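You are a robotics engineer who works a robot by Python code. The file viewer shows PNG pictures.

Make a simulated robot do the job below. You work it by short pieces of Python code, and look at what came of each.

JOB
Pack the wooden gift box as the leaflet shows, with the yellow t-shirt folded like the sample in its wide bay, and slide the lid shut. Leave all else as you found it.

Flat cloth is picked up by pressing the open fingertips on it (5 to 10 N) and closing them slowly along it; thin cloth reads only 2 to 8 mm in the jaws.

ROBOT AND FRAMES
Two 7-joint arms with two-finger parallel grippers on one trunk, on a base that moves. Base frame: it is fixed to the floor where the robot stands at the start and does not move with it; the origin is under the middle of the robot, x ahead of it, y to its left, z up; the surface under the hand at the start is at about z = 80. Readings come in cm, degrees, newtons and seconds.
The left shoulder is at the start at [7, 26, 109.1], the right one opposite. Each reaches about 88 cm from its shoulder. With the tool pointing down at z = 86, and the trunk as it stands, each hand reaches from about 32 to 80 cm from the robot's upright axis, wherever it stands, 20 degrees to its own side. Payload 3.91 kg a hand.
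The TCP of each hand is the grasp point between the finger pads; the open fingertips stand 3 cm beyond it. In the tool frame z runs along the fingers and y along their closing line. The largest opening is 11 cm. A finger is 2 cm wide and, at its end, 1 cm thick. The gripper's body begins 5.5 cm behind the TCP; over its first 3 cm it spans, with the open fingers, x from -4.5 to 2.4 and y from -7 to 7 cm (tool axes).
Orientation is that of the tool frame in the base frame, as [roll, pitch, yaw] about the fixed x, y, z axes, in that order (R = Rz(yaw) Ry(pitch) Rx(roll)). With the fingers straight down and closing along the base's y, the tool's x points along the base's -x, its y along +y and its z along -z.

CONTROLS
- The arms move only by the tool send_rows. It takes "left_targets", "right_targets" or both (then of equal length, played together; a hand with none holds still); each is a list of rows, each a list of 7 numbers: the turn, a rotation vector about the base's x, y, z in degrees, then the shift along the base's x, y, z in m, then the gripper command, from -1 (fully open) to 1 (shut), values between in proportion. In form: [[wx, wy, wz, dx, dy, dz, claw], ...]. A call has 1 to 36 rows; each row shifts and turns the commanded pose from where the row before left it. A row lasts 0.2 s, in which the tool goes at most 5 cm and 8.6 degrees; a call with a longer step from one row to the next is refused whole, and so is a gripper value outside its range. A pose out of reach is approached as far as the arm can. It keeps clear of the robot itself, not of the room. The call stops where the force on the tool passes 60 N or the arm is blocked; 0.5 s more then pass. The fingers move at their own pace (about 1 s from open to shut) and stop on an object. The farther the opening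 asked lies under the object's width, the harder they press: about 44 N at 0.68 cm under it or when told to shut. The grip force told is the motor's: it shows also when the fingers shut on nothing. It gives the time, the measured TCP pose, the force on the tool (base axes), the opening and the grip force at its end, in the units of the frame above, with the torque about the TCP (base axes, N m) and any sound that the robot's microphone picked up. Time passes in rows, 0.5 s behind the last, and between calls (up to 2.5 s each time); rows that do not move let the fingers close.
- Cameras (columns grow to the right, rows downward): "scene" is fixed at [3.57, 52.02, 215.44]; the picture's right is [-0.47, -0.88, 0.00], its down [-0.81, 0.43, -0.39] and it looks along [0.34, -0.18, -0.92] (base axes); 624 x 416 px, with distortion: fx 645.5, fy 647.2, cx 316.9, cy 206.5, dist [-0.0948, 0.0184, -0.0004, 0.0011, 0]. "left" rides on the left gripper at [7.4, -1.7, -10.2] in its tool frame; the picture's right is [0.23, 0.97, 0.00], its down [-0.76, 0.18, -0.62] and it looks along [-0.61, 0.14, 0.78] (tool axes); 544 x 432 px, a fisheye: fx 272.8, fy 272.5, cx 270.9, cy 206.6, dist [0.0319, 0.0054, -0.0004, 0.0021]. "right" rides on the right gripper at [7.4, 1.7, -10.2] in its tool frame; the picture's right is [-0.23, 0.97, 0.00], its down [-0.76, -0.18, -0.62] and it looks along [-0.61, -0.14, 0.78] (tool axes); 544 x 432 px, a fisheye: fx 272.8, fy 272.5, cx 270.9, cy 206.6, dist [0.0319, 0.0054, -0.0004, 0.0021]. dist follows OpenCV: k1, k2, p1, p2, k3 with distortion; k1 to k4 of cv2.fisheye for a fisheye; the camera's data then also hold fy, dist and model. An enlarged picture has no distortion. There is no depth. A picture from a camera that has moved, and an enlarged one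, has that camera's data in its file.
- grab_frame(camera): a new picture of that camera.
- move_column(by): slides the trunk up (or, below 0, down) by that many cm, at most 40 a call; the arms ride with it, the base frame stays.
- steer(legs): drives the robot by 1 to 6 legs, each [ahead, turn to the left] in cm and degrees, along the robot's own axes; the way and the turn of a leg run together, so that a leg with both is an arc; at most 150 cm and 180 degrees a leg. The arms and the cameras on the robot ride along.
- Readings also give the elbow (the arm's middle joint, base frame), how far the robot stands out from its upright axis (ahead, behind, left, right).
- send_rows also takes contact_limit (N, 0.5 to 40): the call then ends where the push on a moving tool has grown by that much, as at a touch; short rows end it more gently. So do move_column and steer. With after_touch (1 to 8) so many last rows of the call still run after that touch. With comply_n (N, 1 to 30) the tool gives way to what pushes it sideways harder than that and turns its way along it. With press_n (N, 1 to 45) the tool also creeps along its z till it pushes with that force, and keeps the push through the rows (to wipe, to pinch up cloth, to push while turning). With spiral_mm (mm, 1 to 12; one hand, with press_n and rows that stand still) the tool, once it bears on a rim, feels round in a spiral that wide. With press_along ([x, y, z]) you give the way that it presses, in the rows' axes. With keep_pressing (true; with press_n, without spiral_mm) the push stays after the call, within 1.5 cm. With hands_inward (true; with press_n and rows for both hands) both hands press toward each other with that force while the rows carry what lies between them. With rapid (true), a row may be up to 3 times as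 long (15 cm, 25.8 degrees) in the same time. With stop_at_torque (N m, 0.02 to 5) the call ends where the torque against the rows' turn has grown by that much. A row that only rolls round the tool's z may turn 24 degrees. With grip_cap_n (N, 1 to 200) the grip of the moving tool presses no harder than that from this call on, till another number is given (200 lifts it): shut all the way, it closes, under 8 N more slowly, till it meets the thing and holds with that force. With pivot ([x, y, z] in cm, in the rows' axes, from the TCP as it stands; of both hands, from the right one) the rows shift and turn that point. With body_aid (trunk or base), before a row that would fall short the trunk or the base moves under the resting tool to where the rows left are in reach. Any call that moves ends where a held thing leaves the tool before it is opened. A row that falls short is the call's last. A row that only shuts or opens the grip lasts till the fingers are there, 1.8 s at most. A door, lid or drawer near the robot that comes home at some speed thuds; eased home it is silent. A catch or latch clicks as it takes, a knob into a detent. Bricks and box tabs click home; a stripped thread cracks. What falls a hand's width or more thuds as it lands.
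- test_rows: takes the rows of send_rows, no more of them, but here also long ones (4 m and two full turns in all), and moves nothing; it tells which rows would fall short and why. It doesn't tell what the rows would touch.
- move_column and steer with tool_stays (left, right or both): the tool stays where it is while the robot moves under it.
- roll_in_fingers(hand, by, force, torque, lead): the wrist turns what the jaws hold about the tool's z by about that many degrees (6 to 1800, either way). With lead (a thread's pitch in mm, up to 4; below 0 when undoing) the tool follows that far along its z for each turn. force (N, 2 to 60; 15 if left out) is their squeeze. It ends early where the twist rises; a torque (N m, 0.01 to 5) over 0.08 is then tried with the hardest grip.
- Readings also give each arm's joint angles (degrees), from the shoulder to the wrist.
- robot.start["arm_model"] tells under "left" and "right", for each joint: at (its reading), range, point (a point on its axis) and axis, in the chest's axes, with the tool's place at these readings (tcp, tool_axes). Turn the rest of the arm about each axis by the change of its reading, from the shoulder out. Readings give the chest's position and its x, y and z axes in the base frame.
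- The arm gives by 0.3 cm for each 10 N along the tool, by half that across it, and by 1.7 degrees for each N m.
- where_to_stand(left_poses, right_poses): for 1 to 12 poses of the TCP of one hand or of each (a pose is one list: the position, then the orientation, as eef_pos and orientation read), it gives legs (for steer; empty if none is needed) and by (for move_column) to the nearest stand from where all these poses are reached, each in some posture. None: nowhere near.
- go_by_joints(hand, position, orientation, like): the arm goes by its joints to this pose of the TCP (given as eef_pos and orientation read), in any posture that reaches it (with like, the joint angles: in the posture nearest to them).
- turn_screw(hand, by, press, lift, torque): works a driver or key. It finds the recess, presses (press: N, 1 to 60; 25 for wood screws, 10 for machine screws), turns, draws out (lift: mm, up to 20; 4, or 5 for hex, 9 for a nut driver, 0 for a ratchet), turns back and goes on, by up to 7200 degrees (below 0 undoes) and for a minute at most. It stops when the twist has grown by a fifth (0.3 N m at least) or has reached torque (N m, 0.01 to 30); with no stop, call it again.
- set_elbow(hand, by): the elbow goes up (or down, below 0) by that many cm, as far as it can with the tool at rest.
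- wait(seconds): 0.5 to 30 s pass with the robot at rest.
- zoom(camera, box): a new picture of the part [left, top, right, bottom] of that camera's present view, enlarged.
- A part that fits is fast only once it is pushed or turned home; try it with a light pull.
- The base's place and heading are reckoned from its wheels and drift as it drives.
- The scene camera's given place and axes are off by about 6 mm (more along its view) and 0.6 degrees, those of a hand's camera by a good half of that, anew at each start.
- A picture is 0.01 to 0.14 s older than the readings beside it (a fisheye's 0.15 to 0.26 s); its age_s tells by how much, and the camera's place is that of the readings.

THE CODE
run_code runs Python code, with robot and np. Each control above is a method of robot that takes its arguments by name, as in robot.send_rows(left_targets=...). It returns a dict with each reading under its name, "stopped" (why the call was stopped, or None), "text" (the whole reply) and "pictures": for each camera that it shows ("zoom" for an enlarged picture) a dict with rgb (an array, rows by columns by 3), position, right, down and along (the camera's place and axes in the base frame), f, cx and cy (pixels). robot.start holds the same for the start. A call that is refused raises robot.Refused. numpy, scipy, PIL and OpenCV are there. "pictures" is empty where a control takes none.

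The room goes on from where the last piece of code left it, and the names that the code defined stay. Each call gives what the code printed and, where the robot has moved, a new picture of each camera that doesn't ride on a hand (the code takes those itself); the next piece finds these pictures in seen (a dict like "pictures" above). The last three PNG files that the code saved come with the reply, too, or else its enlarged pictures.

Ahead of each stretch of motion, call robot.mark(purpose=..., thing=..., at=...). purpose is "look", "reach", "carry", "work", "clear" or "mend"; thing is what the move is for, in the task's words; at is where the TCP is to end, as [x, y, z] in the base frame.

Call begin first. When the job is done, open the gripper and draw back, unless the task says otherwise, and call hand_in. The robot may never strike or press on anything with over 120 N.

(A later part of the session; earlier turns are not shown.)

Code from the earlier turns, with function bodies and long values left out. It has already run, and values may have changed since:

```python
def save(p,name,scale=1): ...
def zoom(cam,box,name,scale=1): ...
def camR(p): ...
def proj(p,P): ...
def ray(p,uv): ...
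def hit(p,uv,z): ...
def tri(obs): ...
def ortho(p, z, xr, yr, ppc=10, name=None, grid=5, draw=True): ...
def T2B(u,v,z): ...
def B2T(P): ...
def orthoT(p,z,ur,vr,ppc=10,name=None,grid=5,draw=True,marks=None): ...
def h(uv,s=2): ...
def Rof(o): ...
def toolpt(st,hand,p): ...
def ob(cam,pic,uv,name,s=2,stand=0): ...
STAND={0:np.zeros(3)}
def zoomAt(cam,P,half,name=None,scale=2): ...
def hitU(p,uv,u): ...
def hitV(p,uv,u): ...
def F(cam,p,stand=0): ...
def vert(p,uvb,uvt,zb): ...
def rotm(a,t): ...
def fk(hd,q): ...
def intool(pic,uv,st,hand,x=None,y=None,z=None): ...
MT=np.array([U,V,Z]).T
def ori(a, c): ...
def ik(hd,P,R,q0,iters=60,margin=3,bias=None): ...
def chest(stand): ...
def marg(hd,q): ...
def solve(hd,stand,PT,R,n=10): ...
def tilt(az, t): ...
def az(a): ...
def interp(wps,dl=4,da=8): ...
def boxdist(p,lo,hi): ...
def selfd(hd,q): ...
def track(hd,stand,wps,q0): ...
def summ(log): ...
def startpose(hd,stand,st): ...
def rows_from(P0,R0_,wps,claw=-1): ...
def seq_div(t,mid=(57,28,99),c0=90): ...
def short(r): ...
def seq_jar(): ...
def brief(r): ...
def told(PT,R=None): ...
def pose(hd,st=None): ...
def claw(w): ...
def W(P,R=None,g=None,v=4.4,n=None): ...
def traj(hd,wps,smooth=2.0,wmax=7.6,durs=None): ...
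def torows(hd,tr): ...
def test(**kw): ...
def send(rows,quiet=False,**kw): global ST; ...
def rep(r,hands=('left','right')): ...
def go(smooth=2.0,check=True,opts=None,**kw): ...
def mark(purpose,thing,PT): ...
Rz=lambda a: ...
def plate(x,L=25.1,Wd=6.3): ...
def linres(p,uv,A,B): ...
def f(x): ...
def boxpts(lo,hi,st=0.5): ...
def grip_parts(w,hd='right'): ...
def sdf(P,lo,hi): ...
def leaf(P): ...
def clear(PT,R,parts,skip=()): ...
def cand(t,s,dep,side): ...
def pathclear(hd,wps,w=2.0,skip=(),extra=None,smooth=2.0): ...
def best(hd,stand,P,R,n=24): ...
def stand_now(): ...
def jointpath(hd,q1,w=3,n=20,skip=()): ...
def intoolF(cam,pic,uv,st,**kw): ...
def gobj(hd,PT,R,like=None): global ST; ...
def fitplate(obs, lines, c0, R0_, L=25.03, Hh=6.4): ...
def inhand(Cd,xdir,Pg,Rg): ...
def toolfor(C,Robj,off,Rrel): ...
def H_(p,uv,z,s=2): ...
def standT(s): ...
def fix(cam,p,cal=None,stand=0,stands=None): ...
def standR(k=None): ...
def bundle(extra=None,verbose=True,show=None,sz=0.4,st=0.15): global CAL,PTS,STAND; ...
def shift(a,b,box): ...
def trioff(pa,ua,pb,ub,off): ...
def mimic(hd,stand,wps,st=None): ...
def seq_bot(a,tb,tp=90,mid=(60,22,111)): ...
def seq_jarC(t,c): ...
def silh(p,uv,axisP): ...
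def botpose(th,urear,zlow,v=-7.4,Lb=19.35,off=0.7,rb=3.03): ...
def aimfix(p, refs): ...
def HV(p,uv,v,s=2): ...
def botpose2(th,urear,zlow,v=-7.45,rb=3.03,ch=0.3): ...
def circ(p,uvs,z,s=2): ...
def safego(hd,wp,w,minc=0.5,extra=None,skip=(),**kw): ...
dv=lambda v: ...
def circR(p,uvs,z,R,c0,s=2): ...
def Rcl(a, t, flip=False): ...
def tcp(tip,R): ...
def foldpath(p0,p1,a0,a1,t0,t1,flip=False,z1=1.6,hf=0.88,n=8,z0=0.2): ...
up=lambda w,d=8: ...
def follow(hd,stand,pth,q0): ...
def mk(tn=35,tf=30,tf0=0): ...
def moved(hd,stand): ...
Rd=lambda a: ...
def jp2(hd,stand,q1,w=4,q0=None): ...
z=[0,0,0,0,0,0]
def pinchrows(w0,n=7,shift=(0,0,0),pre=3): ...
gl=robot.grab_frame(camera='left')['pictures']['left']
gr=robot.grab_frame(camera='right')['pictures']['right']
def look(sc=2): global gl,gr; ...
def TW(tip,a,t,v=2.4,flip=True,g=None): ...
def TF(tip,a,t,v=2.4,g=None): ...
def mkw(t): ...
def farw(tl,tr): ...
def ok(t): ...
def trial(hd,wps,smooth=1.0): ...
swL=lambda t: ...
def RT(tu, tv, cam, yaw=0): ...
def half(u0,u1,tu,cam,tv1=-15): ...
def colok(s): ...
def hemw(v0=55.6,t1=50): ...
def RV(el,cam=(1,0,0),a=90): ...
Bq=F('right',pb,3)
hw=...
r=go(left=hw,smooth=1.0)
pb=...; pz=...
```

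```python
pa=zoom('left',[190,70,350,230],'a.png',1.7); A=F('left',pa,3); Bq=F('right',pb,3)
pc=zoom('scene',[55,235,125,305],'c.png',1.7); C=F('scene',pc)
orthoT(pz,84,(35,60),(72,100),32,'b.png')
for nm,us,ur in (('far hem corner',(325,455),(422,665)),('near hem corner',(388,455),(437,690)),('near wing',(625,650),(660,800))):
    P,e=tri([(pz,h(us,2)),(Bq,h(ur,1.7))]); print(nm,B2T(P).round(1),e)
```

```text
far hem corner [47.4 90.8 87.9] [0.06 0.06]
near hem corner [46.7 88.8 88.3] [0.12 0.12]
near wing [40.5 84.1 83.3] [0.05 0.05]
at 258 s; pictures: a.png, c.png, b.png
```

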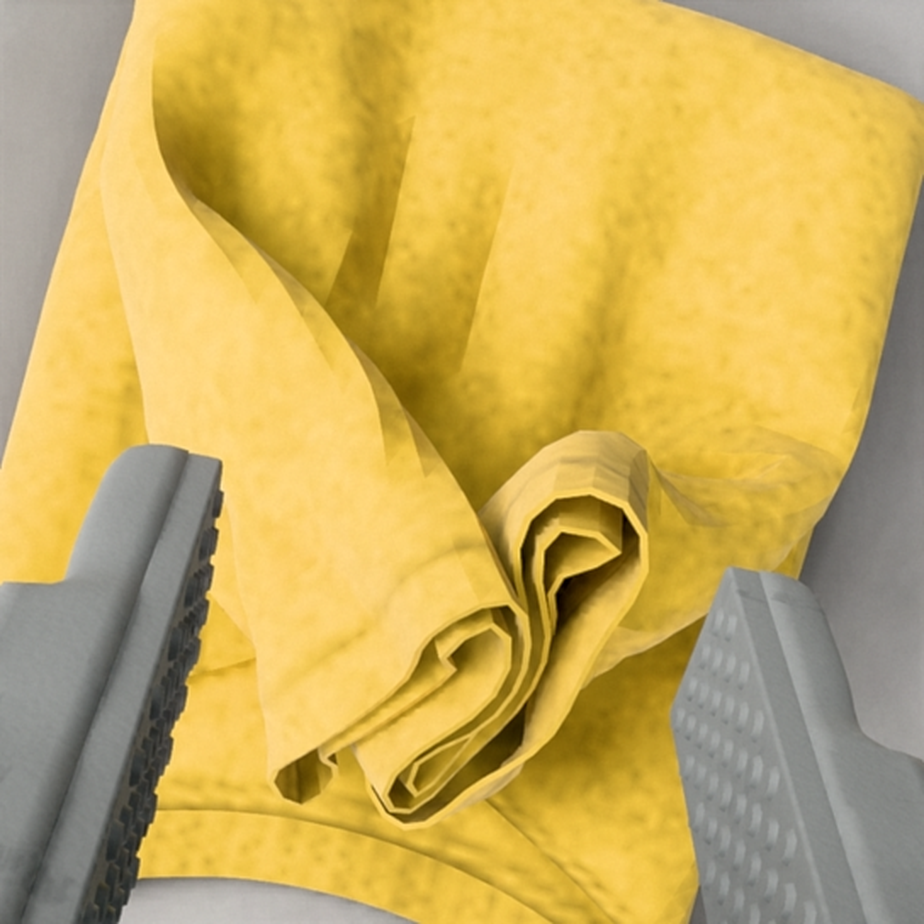

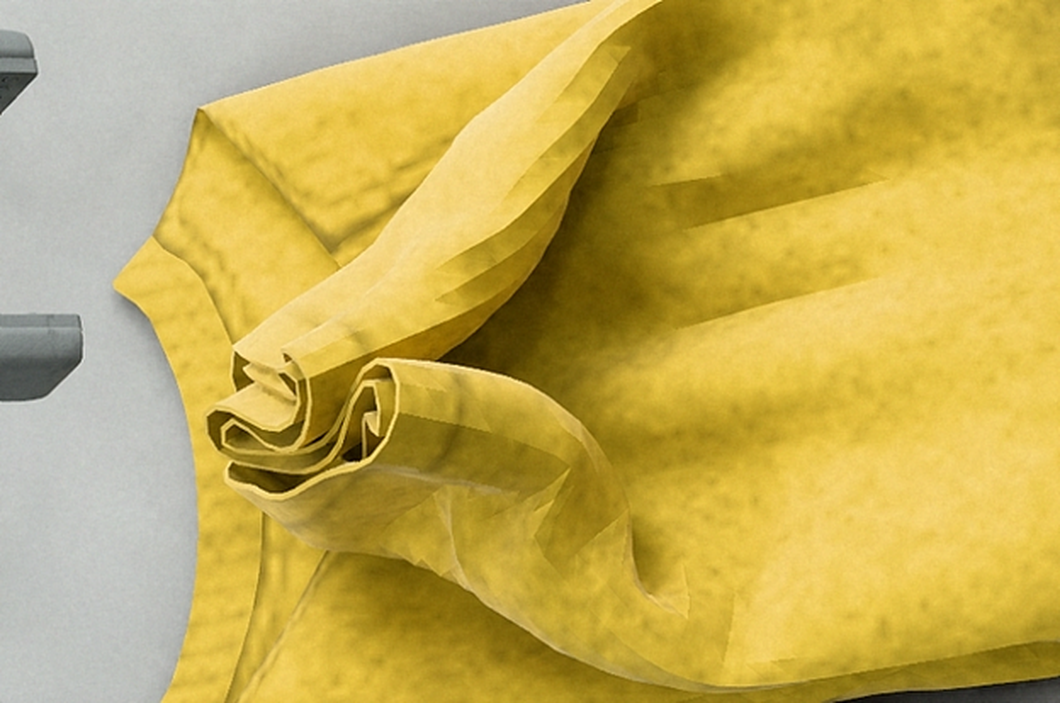

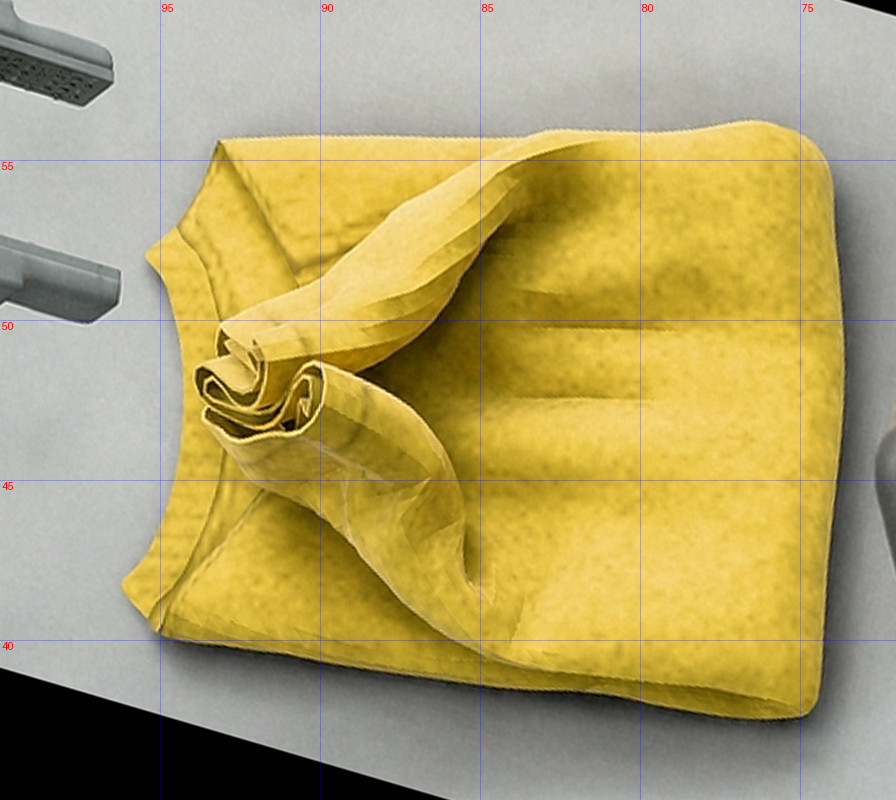

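```python
hw=[TF((47.7,86,94),-88,18,3.5,claw(0.6)),TF((47.6,82.5,89),-88,4,3),TF((47.6,83.3,84.3),-88,0,2),TF((47.4,86,84.2),-88,0,1.2,claw(2.2)),TF((47.4,87.3,84.0),-88,0,1.2,claw(7)),TF((47.5,89,83.6),-88,0,1.2,claw(11)),TF((47.8,92,83.1),-88,0,1.2),TF((47.8,92,90),-88,5,3)]
hw[4]['n']=4; hw[5]['n']=4
mark('work','yellow t-shirt, smooth the hem',hw[-2]['P'])
r=go(left=hw,smooth=1.2)
if r:
    look()
    pb=zoom('right',[90,10,210,130],'b.png',1.7)
    p=zoom('scene',[30,205,190,325],'c.png',2); pz=F('scene',p)
```

```text
stopped: None | t 263.8 chest z 130.53
left T [47.85 92.19 92.52] z [-0.001 -0.089 -0.996] x [ 0.034 -0.995  0.089] F [ 0.2 -0.2 -0.2] M [ 0.02  0.03 -0.01] w 10.99 g 0.2 
   q [91.9, 48.9, -118.6, 107.2, -59.7, -3.2, -127.3] el [ 33. 111. 130.]
   left joints allow a turn about the tool's z of : [50.0, -300.0]
at 264 s; pictures: scene, a.png, b.png, c.png
```

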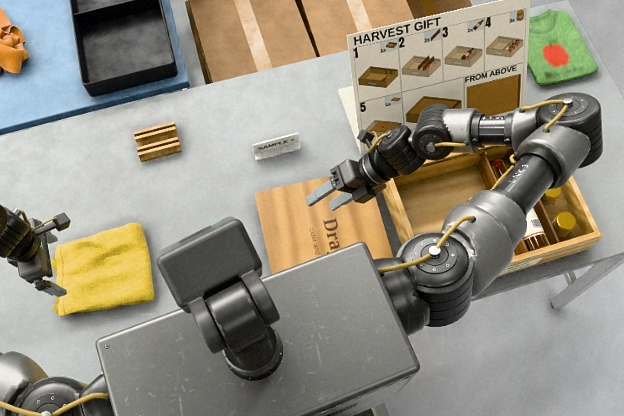

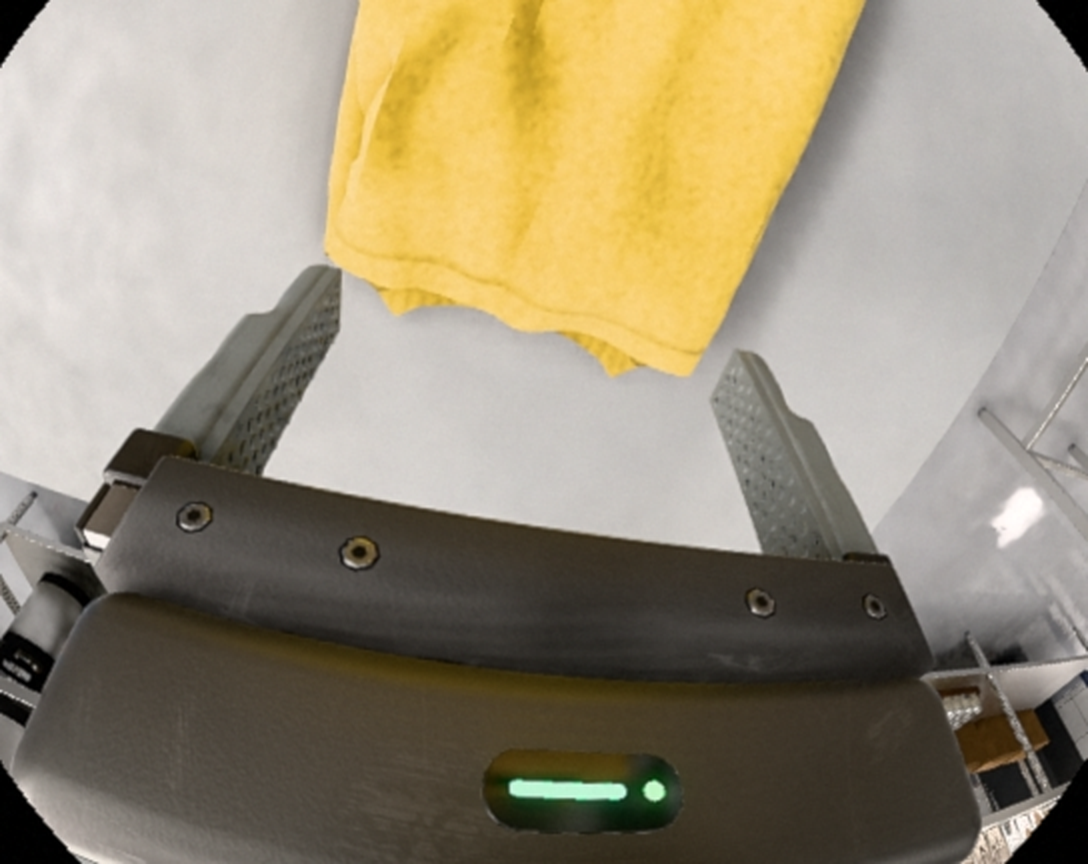

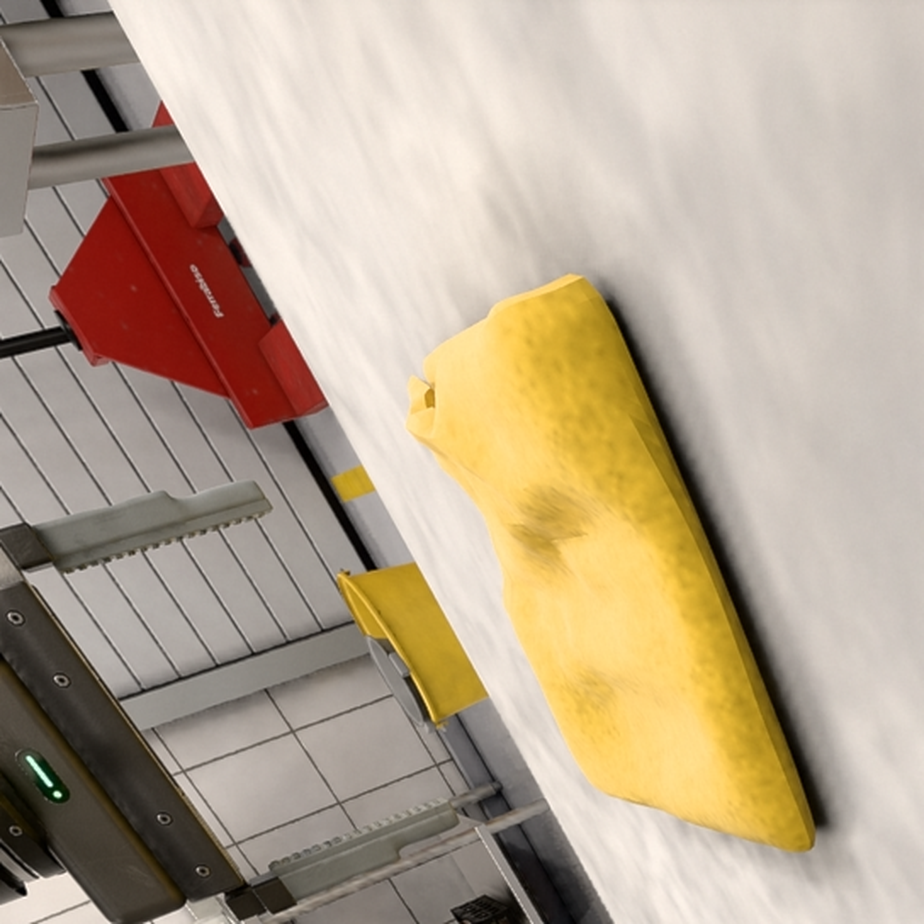

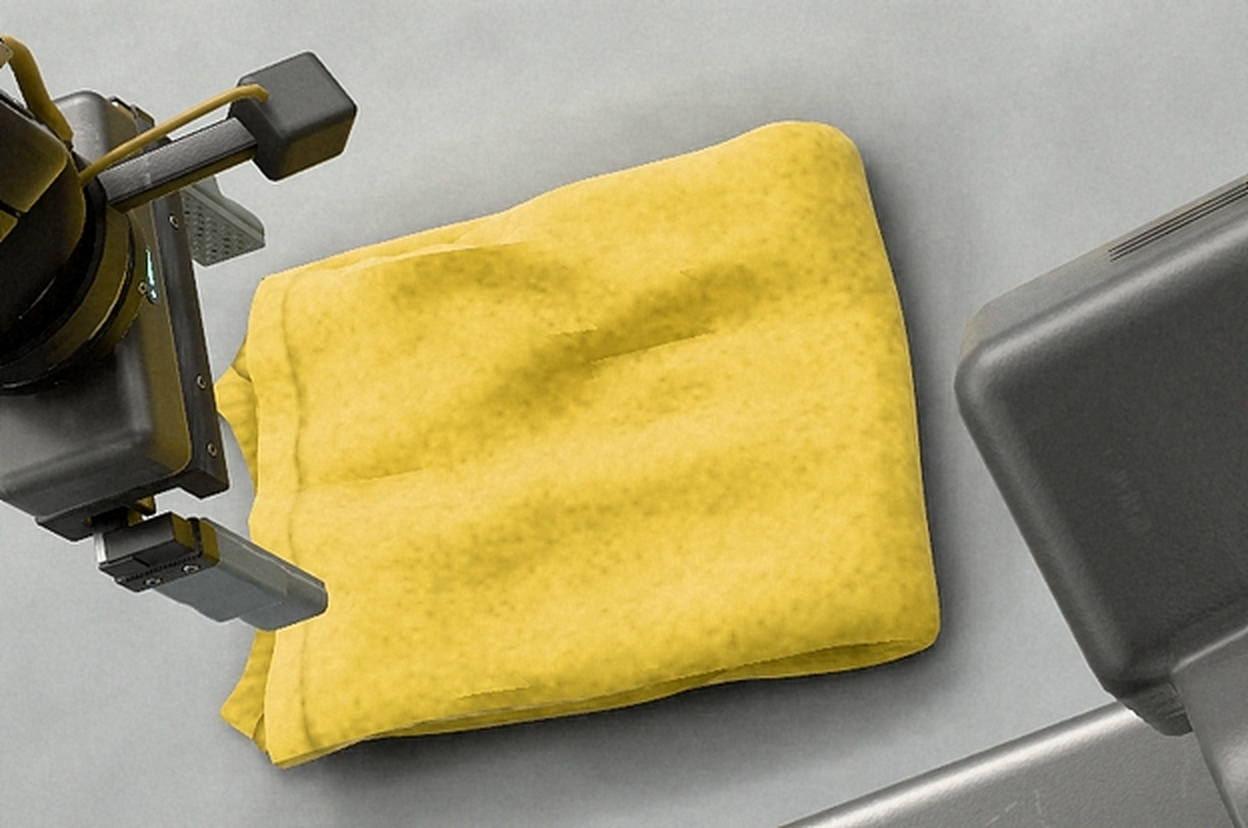

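```python
orthoT(pz,81.5,(35,60),(70,100),28,'a.png')
Rp=RV(80)   # fingers lean 10 deg toward +V, camera +U
print((MT.T@Rp).round(2))
def RB(t,yaw=0): # in the box: fingers lean t toward +U, camera +V
    return Rz(yaw)@ori(tilt(0,t),(0,1,0))
pick=[W((46,58,95),RV(62)),W(tcp((47.6,77,86),Rp),Rp),W(tcp((47.6,77,80.8),Rp),Rp)]
lift=[W((47.6,81,94),Rd(0)),W((47.6,86,106),Rd(0)),W((47,74,116),Rd(15)),W((47,45,117),Rd(55)),W((46,15,116),Rd(88)),W((45,7.6,114),Rd(90))]
lay=[W(tcp(q,RB(t)),RB(t)) for q,t in (((45,7.6,100),0),((41,7.6,97),10),((35,7.6,91),20),((30.5,7.6,86),22))]
def longtest(hd,wps): return robot.test_rows(**{hd+'_targets':torows(hd,[(w['P'],w['R'],0.0) for w in wps])})['text']
print(longtest('right',pick+lift+lay)[:400])
s_=stand_now()
for w in lift[2:]+lay: print(w['P'].round(),best('right',s_,w['P'],w['R'],12)[:2])
```

```text
[[ 1.   -0.    0.  ]
 [ 0.   -0.98  0.17]
 [ 0.   -0.17 -0.98]]
right hand would fall short: row 3, 4, 5, 6, 9, 13 (row 3: the arm would meet the robot's body; short by 3.4 cm and 0.0 degrees; the last pose is in reach with the trunk moved by -5.0 cm; with body_aid the robot looks for a place from which the rows are in reach)
[ 47.  74. 116.] []
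[ 47.  45. 117.] []
[ 46.  15. 116.] [(13, [-19, 133, 10, 131, -53, 21, -113], [28, 3, 154])]
[ 45.   8. 114.] [(19, [-12, 123, 1, 125, -61, 19, -131], [25, -2, 150])]
[ 45.   8. 103.] [(21, [107, 4, 112, 123, 62, 2, -118], [51, 27, 140]), (21, [-33, 115, 7, 123, -56, 3, -132], [29, -4, 142])]
[ 41.   8. 100.] [(11, [116, 21, 127, 133, 46, -16, -137], [48, 17, 144]), (11, [-31, 126, -25, 133, -17, -16, -136], [31, -1, 147])]
[34.  8. 93.] [(7, [55, 102, -103, 137, -27, -35, -162], [14, -9, 133]), (7, [11, 103, -71, 137, -12, -35, -164], [18, -8, 136])]
[30.  8. 88.] []
at 264 s; pictures: scene, a.png
```

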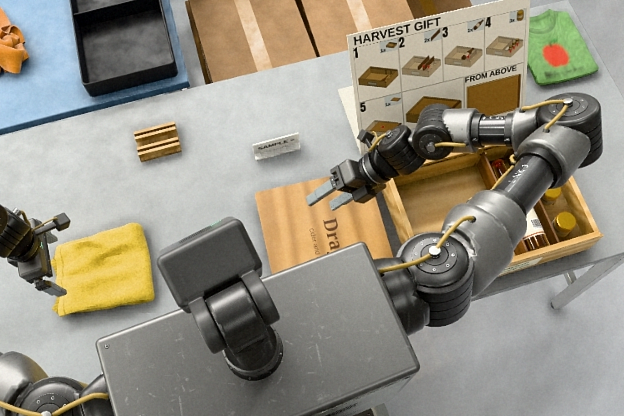

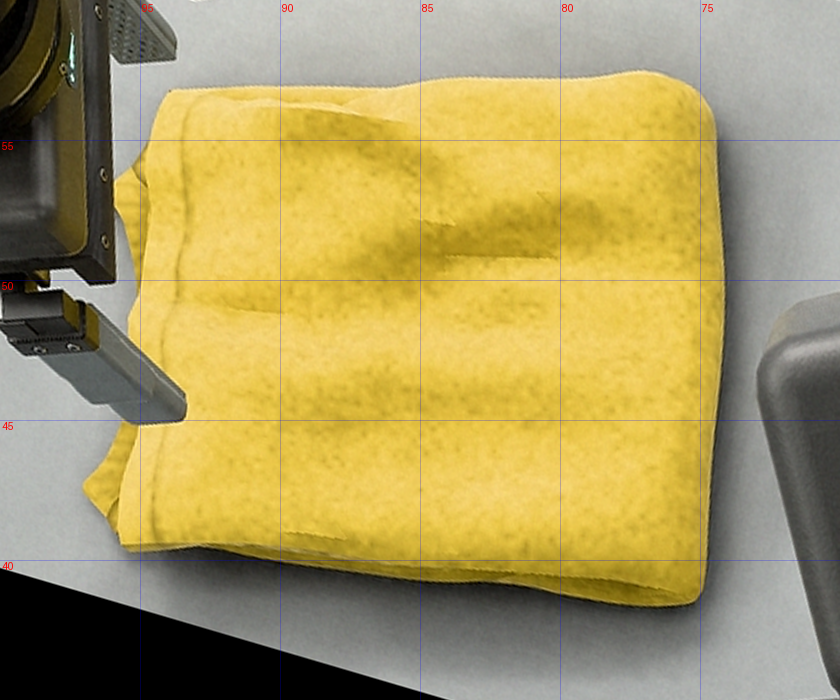

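```python
PR=lambda ws:[(w['P'],w['R']) for w in ws]
for hdg in (13,17,22):
    s=(s_[0],s_[1],hdg,130.5)
    print(hdg,short(mimic('right',s,PR(pick+[W((47.6,80,92),Rd(0)),W((47.6,84,104),Rd(0))]))))
lay2=[W((46.5,7.6,114),Rd(90))]+[W(tcp(q,RB(t)),RB(t)) for q,t in (((46.5,7.6,100),0),((42,7.6,96),10),((36,7.6,90),20),((30.5,7.6,86),22))]
Rl=lambda a,cam:ori(az(a),az(a+90*cam))
for s in ((-8,52,-10,135),(-14,52,-10,135),(-14,52,-10,128),(-20,52,-10,130),(-14,52,-25,135),(-20,54,-25,130),(-8,52,-25,135)):
    print(s)
    for w in (lay2[0],lay2[2],lay2[-1]): print('   lay',w['P'].round(),best('right',s,w['P'],w['R'],14)[:2])
    for a in (-3,-30):
        for cam in (1,-1):
            sol=solve('right',s,np.array([18.3,37,82.7]),Rl(a,cam),14)
            print('   lid',a,cam,[(m,[int(x) for x in q],[int(x) for x in el]) for m,q,el in sol[:1]])
```

```text
13 right hand would fall short: row 4, 5 (row 4: joint 2 at its end (1 is at the shoulder); short by 2.1 cm and 2.0 degrees; no clear posture reaches the
17 right hand would fall short: row 5 (row 5: joint 2, 5 at its end (1 is at the shoulder); short by 6.4 cm and 0.0 degrees; no clear posture reaches the
22 every row is in reach
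(-8, 52, -10, 135)
   lay [ 46.   8. 114.] [(15, [114, 29, -132, 77, -65, 27, -143], [23, 4, 147])]
   lay [42.  8. 99.] [(28, [93, 43, -119, 93, -56, -5, -141], [19, -4, 135]), (5, [94, -18, 121, 92, 60, -7, -85], [32, 27, 136])]
   lay [30.  8. 88.] [(17, [70, 60, -115, 111, -31, -34, -155], [8, -9, 127]), (17, [5, 0, 11, 109, 60, -98, 10], [1, 23, 98])]
   lid -3 1 [(31, [-23, 9, -54, 83, 53, 28, 103], [-19, 24, 100])]
   lid -3 -1 [(30, [-27, 7, -46, 85, 44, 31, -82], [-21, 25, 100])]
   lid -30 1 [(10, [-25, -13, -38, 70, 65, 38, 105], [-17, 38, 101])]
   lid -30 -1 [(10, [-24, -13, -40, 70, 68, 37, -73], [-17, 38, 101])]
(-14, 52, -10, 135)
   lay [ 46.   8. 114.] [(14, [108, -5, 133, 54, 65, 38, -61], [25, 20, 145]), (11, [108, 18, -136, 53, -67, 38, -154], [22, 10, 145])]
   lay [42.  8. 99.] [(24, [94, 34, -123, 78, -52, 4, -144], [17, 1, 136]), (7, [35, 1, 17, 83, -15, -108, 79], [12, 19, 106])]
   lay [30.  8. 88.] [(20, [14, -3, 13, 100, 55, -94, 13], [0, 24, 99]), (16, [67, 55, -104, 101, -39, -30, -156], [5, -7, 125])]
   lid -3 1 [(31, [-16, 8, -55, 80, 52, 23, 104], [-21, 24, 98])]
   lid -3 -1 [(31, [-16, 8, -54, 81, 51, 23, -76], [-21, 24, 98])]
   lid -30 1 [(8, [-17, -15, -38, 66, 65, 33, 105], [-18, 38, 100])]
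   lid -30 -1 [(9, [-17, -14, -40, 65, 68, 32, -74], [-18, 38, 100])]
(-14, 52, -10, 128)
   lay [ 46.   8. 114.] [(9, [115, -2, 138, 52, 67, 48, -59], [23, 18, 142])]
   lay [42.  8. 99.] [(25, [102, 36, -122, 82, -58, 7, -142], [16, 0, 133]), (6, [99, -17, 115, 80, 66, 2, -74], [26, 27, 132])]
   lay [30.  8. 88.] [(27, [83, 57, -113, 110, -45, -27, -145], [6, -8, 124]), (19, [54, 58, -70, 108, -65, -33, -153], [2, -8, 116])]
   lid -3 1 [(33, [-22, 10, -50, 100, 44, 15, 90], [-24, 23, 92])]
   lid -3 -1 [(34, [-20, 11, -54, 100, 48, 14, -88], [-23, 22, 92])]
   lid -30 1 [(8, [-27, -15, -35, 90, 50, 30, 84], [-23, 39, 95])]
   lid -30 -1 [(14, [-20, -9, -48, 87, 67, 23, -89], [-21, 35, 93])]
(-20, 52, -10, 130)
   lay [ 46.   8. 114.] [(3, [81, 7, 16, 26, -44, -112, 113], [18, 13, 127]), (3, [81, 4, -15, 25, 45, -112, 36], [19, 17, 127])]
   lay [42.  8. 99.] [(20, [96, 27, -120, 60, -59, 13, -152], [14, 5, 132]), (13, [96, -10, 123, 60, 60, 12, -64], [20, 23, 133])]
   lay [30.  8. 88.] [(25, [84, 48, -117, 97, -40, -20, -147], [4, -5, 126]), (17, [21, 2, 6, 96, 47, -98, 28], [-2, 20, 96])]
   lid -3 1 [(31, [-12, 8, -52, 90, 47, 12, 97], [-24, 23, 93])]
   lid -3 -1 [(33, [-10, 10, -57, 90, 51, 11, -81], [-23, 22, 92])]
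   lid -30 1 [(11, [-12, -12, -45, 75, 67, 21, 96], [-21, 36, 94])]
   lid -30 -1 [(11, [-11, -12, -46, 75, 68, 20, -83], [-21, 36, 94])]
(-14, 52, -25, 135)
   lay [ 46.   8. 114.] [(11, [77, -11, -10, 25, 31, -104, 48], [18, 17, 130]), (8, [73, -9, 0, 34, -10, -107, 83], [17, 15, 127])]
   lay [42.  8. 99.] [(20, [53, -3, 6, 47, -63, -92, 126], [11, 13, 115]), (19, [90, 8, -124, 52, -53, 16, -153], [15, 7, 133])]
   lay [30.  8. 88.] [(21, [80, 30, -123, 88, -33, -19, -151], [5, -4, 128]), (20, [23, -3, 16, 83, -62, -84, 113], [-2, 19, 101])]
   lid -3 1 [(30, [-4, 8, -73, 74, 54, 16, 109], [-21, 24, 97])]
   lid -3 -1 [(30, [-6, 7, -69, 75, 50, 18, -74], [-22, 25, 97])]
   lid -30 1 [(8, [-13, -15, -50, 59, 62, 31, 104], [-19, 39, 99])]
   lid -30 -1 [(9, [-12, -14, -52, 58, 65, 29, -74], [-19, 38, 99])]
(-20, 54, -25, 130)
   lay [ 46.   8. 114.] []
   lay [42.  8. 99.] [(19, [70, -2, -5, 21, -40, -79, 109], [9, 14, 120]), (16, [62, -7, 0, 37, -5, -90, 76], [9, 17, 115])]
   lay [30.  8. 88.] [(21, [86, 25, -120, 78, -38, -9, -151], [1, 0, 126]), (21, [34, -2, 14, 73, -62, -86, 115], [-3, 18, 100])]
   lid -3 1 [(33, [2, 10, -72, 84, 50, 6, 105], [-24, 23, 92])]
   lid -3 -1 [(32, [0, 9, -68, 84, 46, 7, -77], [-25, 24, 92])]
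   lid -30 1 [(10, [-8, -13, -51, 71, 58, 20, 94], [-23, 39, 94])]
   lid -30 -1 [(12, [-4, -11, -59, 68, 67, 15, -81], [-22, 37, 93])]
(-8, 52, -25, 135)
   lay [ 46.   8. 114.] [(8, [108, 1, -139, 51, -60, 44, -151], [21, 11, 145]), (6, [106, -17, 137, 46, 69, 40, -55], [24, 18, 143])]
   lay [42.  8. 99.] [(25, [92, 19, -120, 74, -54, 4, -147], [17, 1, 135]), (8, [37, -3, -10, 79, 22, -107, 55], [11, 17, 107])]
   lay [30.  8. 88.] [(17, [15, -6, -3, 96, 64, -93, 5], [1, 24, 100]), (14, [71, 41, -107, 99, -41, -29, -158], [4, -7, 124])]
   lid -3 1 [(33, [-15, 10, -62, 81, 45, 24, 101], [-22, 25, 98])]
   lid -3 -1 [(34, [-13, 11, -67, 80, 50, 22, -77], [-21, 24, 98])]
   lid -30 1 [(12, [-20, -11, -51, 66, 62, 34, 103], [-19, 38, 100])]
   lid -30 -1 [(13, [-19, -10, -52, 66, 65, 33, -76], [-18, 38, 100])]
at 264 s; pictures: scene
```

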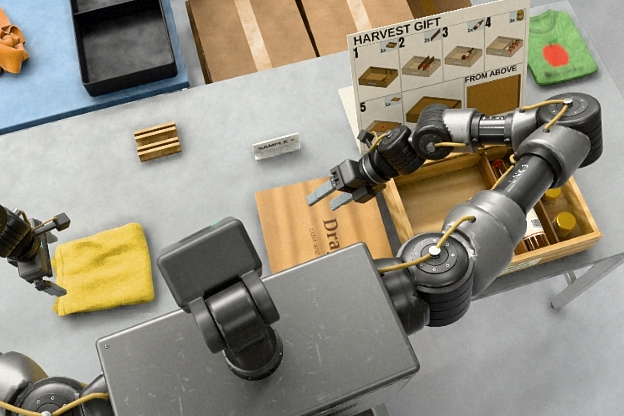

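```python
mark('reach','yellow t-shirt, fold edge',(47.6,76.6,86))
ST=robot.steer(legs=[[0,17]]); rep(ST); print(stand_now())
STAND[4]=STAND[3].copy(); CUR=4
wR=[W((48.5,62,94),RV(62),claw(5.5)),W(tcp((47.7,76.3,87.5),Rp),Rp)]
PL,RLc=pose('left')
wL=[W(PL+np.array([-1,2,3]),None,claw(7)),W((32,106,100),ori(tilt(-55,40),az(-55)),claw(4))]
print(test(left=wL,right=wR)[:300])
r=go(left=wL,right=wR)
if r: look()
```

```text
stopped: None | t 265.4 chest z 130.53
left T [ 34.7  103.06  92.51] z [ 0.026 -0.086 -0.996] x [ 0.327 -0.941  0.09 ] F [ 0.   0.3 -0.2] M [-0.03  0.02 -0.01] w 10.99 g 0.1 
   q [91.8, 48.9, -118.5, 107.3, -59.7, -3.2, -127.2] el [ 15. 117. 130.]
right T [49.17 46.64 95.  ] z [-0.225  0.709 -0.668] x [ 0.954  0.3   -0.002] F [-0.1 -0.2 -0.1] M [ 0.07 -0.04  0.02] w 6.37 g 0.0 
   q [70.0, 67.6, -104.7, 121.7, -26.9, 7.4, -40.6] el [ 47.   9. 124.]
(np.float64(5.278168088903383), np.float64(54.285682441829245), np.float64(22.485786216195574), 130.53)
every row is in reach
stopped: None | t 268.0 chest z 130.53
left T [ 31.99 106.04  99.96] z [ 0.365 -0.527 -0.767] x [ 0.438 -0.63   0.641] F [-0.1 -0.5 -0.2] M [0.08 0.   0.04] w 4.18 g 0.1 
   q [89.9, 74.6, -110.0, 107.8, -42.0, 22.1, -131.3] el [ -1. 120. 130.]
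right T [47.66 75.91 90.09] z [-0.002  0.171 -0.985] x [ 1.    -0.    -0.002] F [ 0.5 -0.   0. ] M [0.03 0.06 0.02] w 5.66 g 0.1 
   q [80.9, -0.5, -106.4, 85.9, -63.6, -10.8, 17.6] el [ 53.  51. 124.]
   left joints allow a turn about the tool's z of : [40.0, -300.0]
   right joints allow a turn about the tool's z of : [160.0, -210.0]
at 268 s; pictures: scene, a.png, b.png
```

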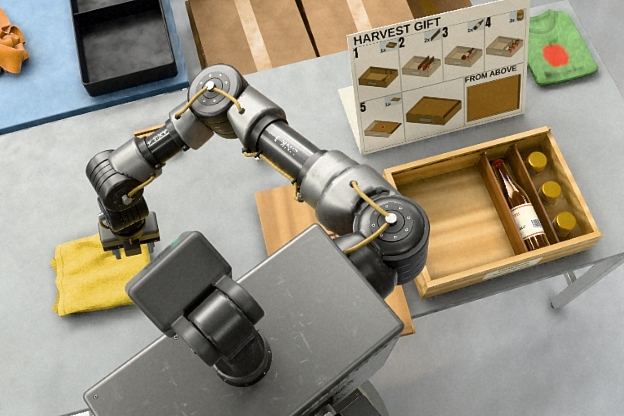

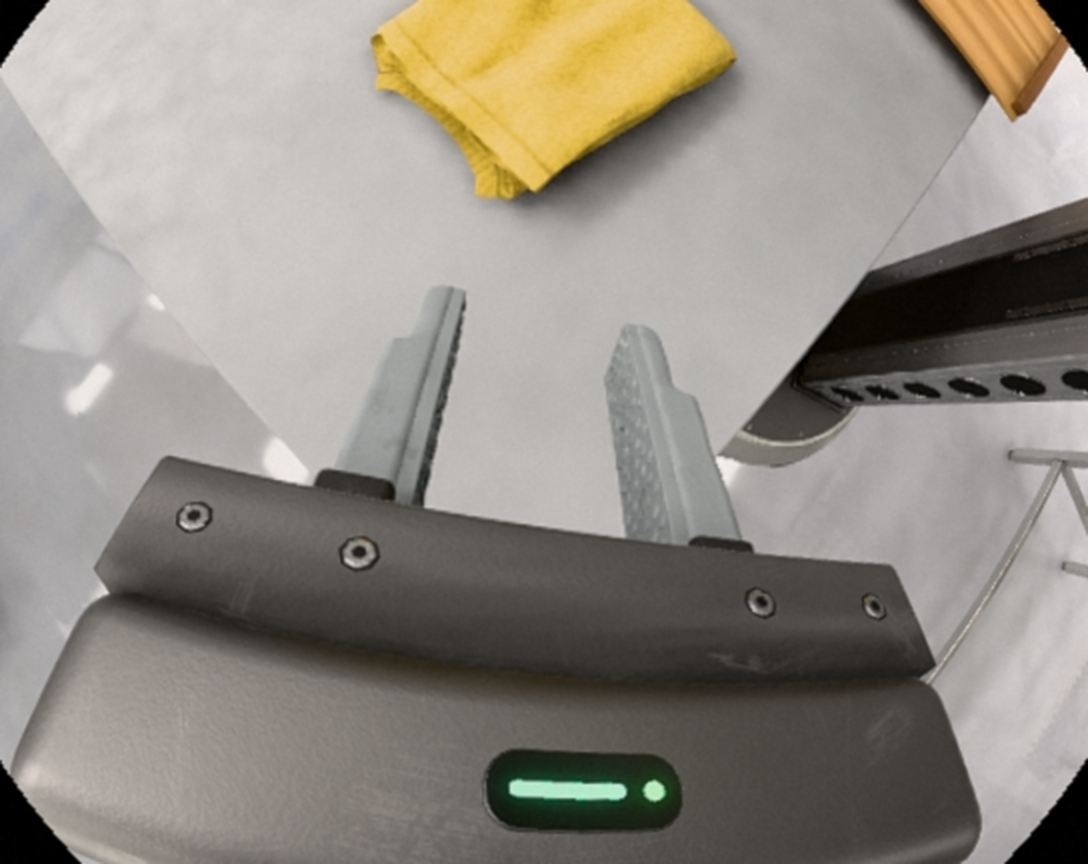

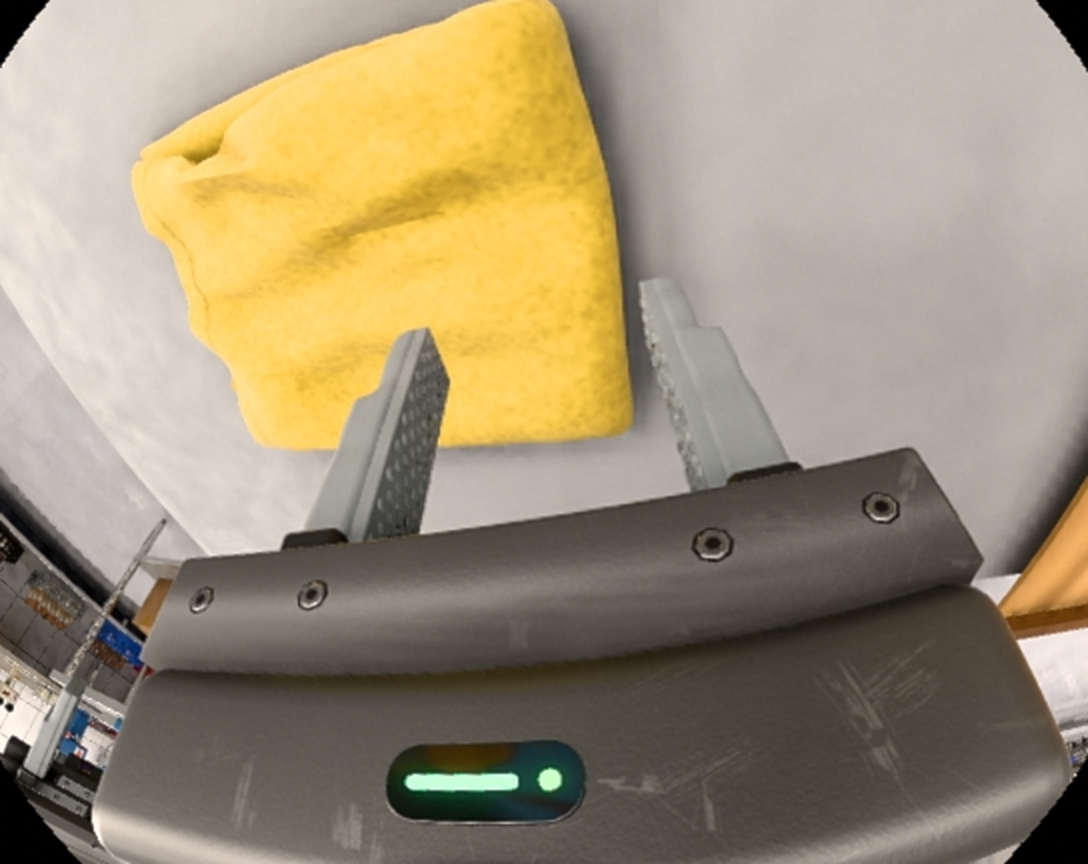

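```python
gR=F('right',gr,4); gL=F('left',gl,4)
for uv in ((545,0),(590,120),(615,220),(626,330),(632,420),(600,436),(440,446),(270,446),(470,8),(280,72),(142,152)): print(uv,B2T(hit(gR,h(uv,2),81.5)).round(1))
for uv in ((735,60),(538,190),(478,192),(376,88)): print('L',uv,B2T(hit(gL,h(uv,2),81)).round(1))
orthoT(gR,81.5,(35,60),(70,100),28,'a.png')
```

```text
(545, 0) [56.4 75.2 81.5]
(590, 120) [52.2 74.7 81.5]
(615, 220) [48.5 74.5 81.5]
(626, 330) [43.9 74.8 81.5]
(632, 420) [39.2 75.2 81.5]
(600, 436) [38.3 76.8 81.5]
(440, 446) [38.2 85.  81.5]
(270, 446) [38.9 96.5 81.5]
(470, 8) [56.7 77.6 81.5]
(280, 72) [57.  85.2 81.5]
(142, 152) [56.7 94.  81.5]
L (735, 60) [38.2 75.5 81. ]
L (538, 190) [39.7 94.9 81. ]
L (478, 192) [42.1 97.8 81. ]
L (376, 88) [52.4 97.3 81. ]
at 268 s; pictures: a.png
```

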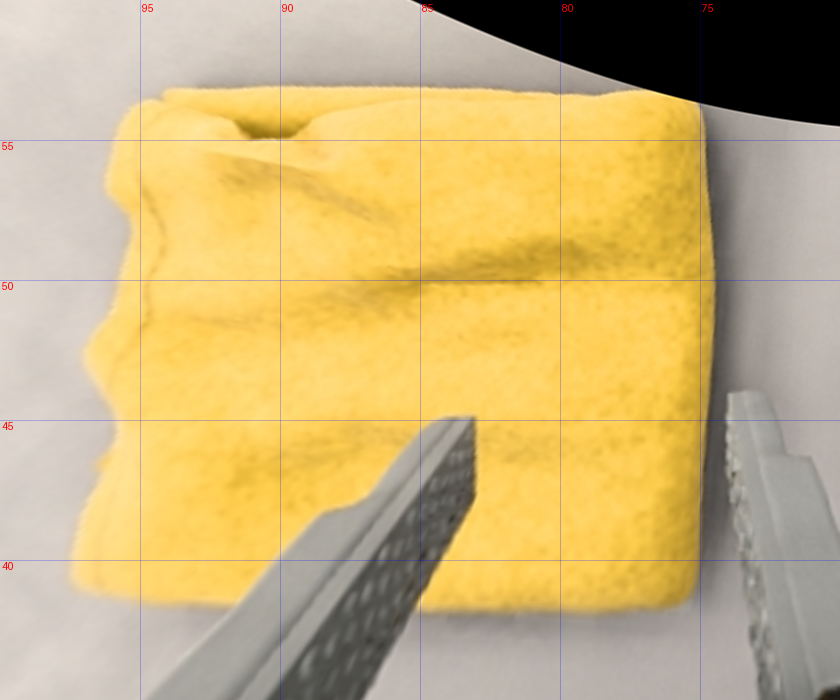

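```python
Rq=RV(83)
r=go(right=[W(tcp((47.5,76.3,83.5),Rq),Rq,claw(5.0),v=2.5),W(tcp((47.5,76.35,81.6),Rq),Rq,v=1.2)],smooth=1.0)
mark('work','yellow t-shirt, pinch the fold',tcp((47.5,78,81),Rq))
r=send({'right':[z+[claw(5.0)]]*6},press_n=6,press_along=[0,0,-1])
look()
pb=zoom('right',[190,100,370,240],'a.png',1.7)
```

```text
stopped: None | t 269.4 chest z 130.53
right T [47.56 76.07 84.11] z [ 0.003  0.122 -0.993] x [ 1.    -0.     0.003] F [-0.1 -0.2  0.3] M [ 0.04 -0.01  0.01] w 4.98 g 0.0 
   q [76.0, -4.5, -112.0, 76.1, -59.7, -10.3, 12.9] el [ 51.  53. 120.]
   right joints allow a turn about the tool's z of : [170.0, -200.0]
stopped: None | t 271.0 chest z 130.53
right T [47.5  76.1  83.35] z [ 0.003  0.126 -0.992] x [ 1.    -0.     0.003] F [ 0.4 -1.1  5. ] M [ 0.16 -0.02 -0.01] w 4.98 g 0.0 
   q [75.2, -4.7, -112.4, 75.1, -58.8, -10.6, 12.1] el [ 51.  53. 120.]
   left_mean force : [0.09, -0.32, -0.16]
   right_mean force : [0.02, -0.35, 1.74]
   right joints allow a turn about the tool's z of : [180.0, -200.0]
at 271 s; pictures: scene, b.png, a.png
```

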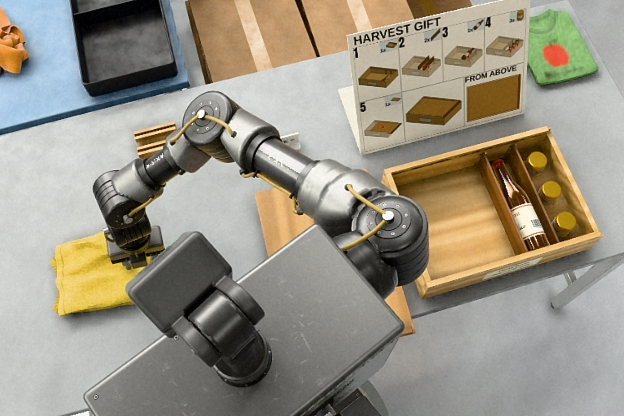

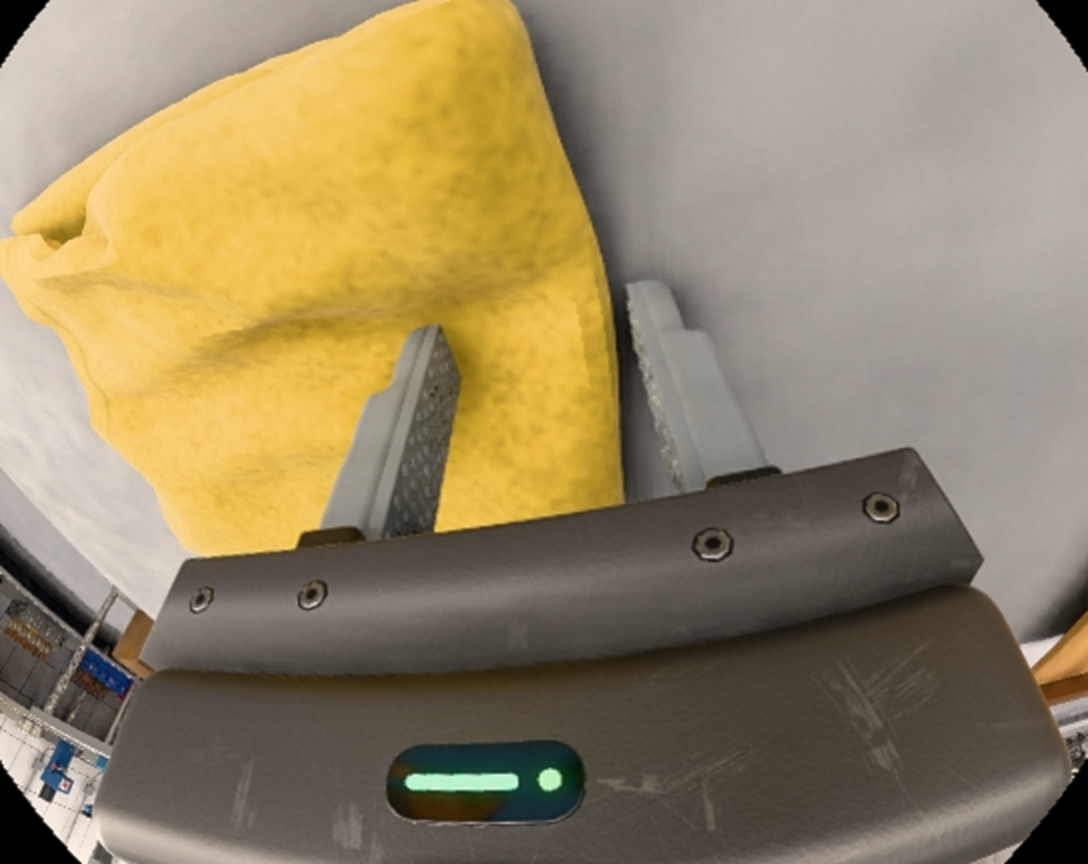

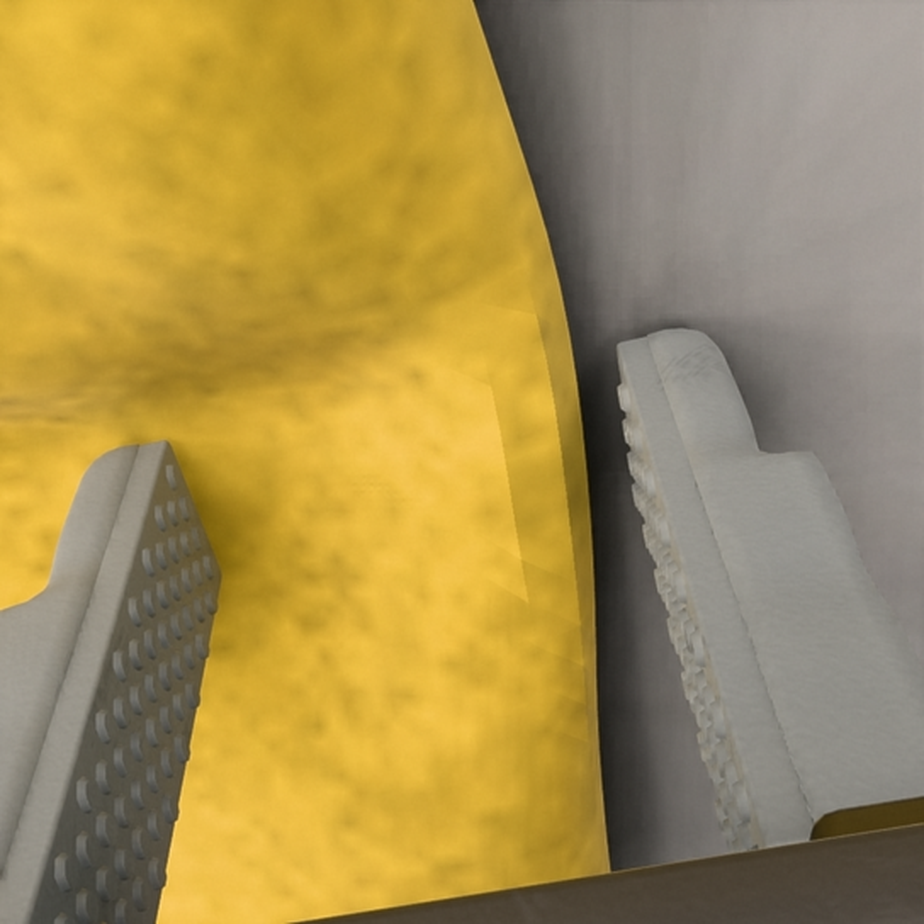

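```python
r=send({'right':pinchrows(5.0,n=6,shift=(0,1.8,0),pre=0)},press_n=6,press_along=[0,0,-1])
look()
pb=zoom('right',[190,100,370,240],'a.png',1.7)
pl=zoom('left',[250,0,400,60],'c.png',1.7)
```

```text
stopped: None | t 273.0 chest z 130.52
right T [47.51 77.79 83.52] z [ 0.009  0.126 -0.992] x [ 1.    -0.002  0.009] F [-0.3 -1.6  6.1] M [ 0.07 -0.02 -0.01] w 0.66 g 21.3 
   q [75.1, -7.4, -112.3, 70.8, -59.1, -9.2, 11.2] el [ 50.  54. 120.]
   left_mean force : [0.1, -0.33, -0.14]
   right_mean force : [-0.45, -1.6, 6.02]
   right joints allow a turn about the tool's z of : [180.0, -200.0]
at 273 s; pictures: scene, b.png, a.png, c.png
```

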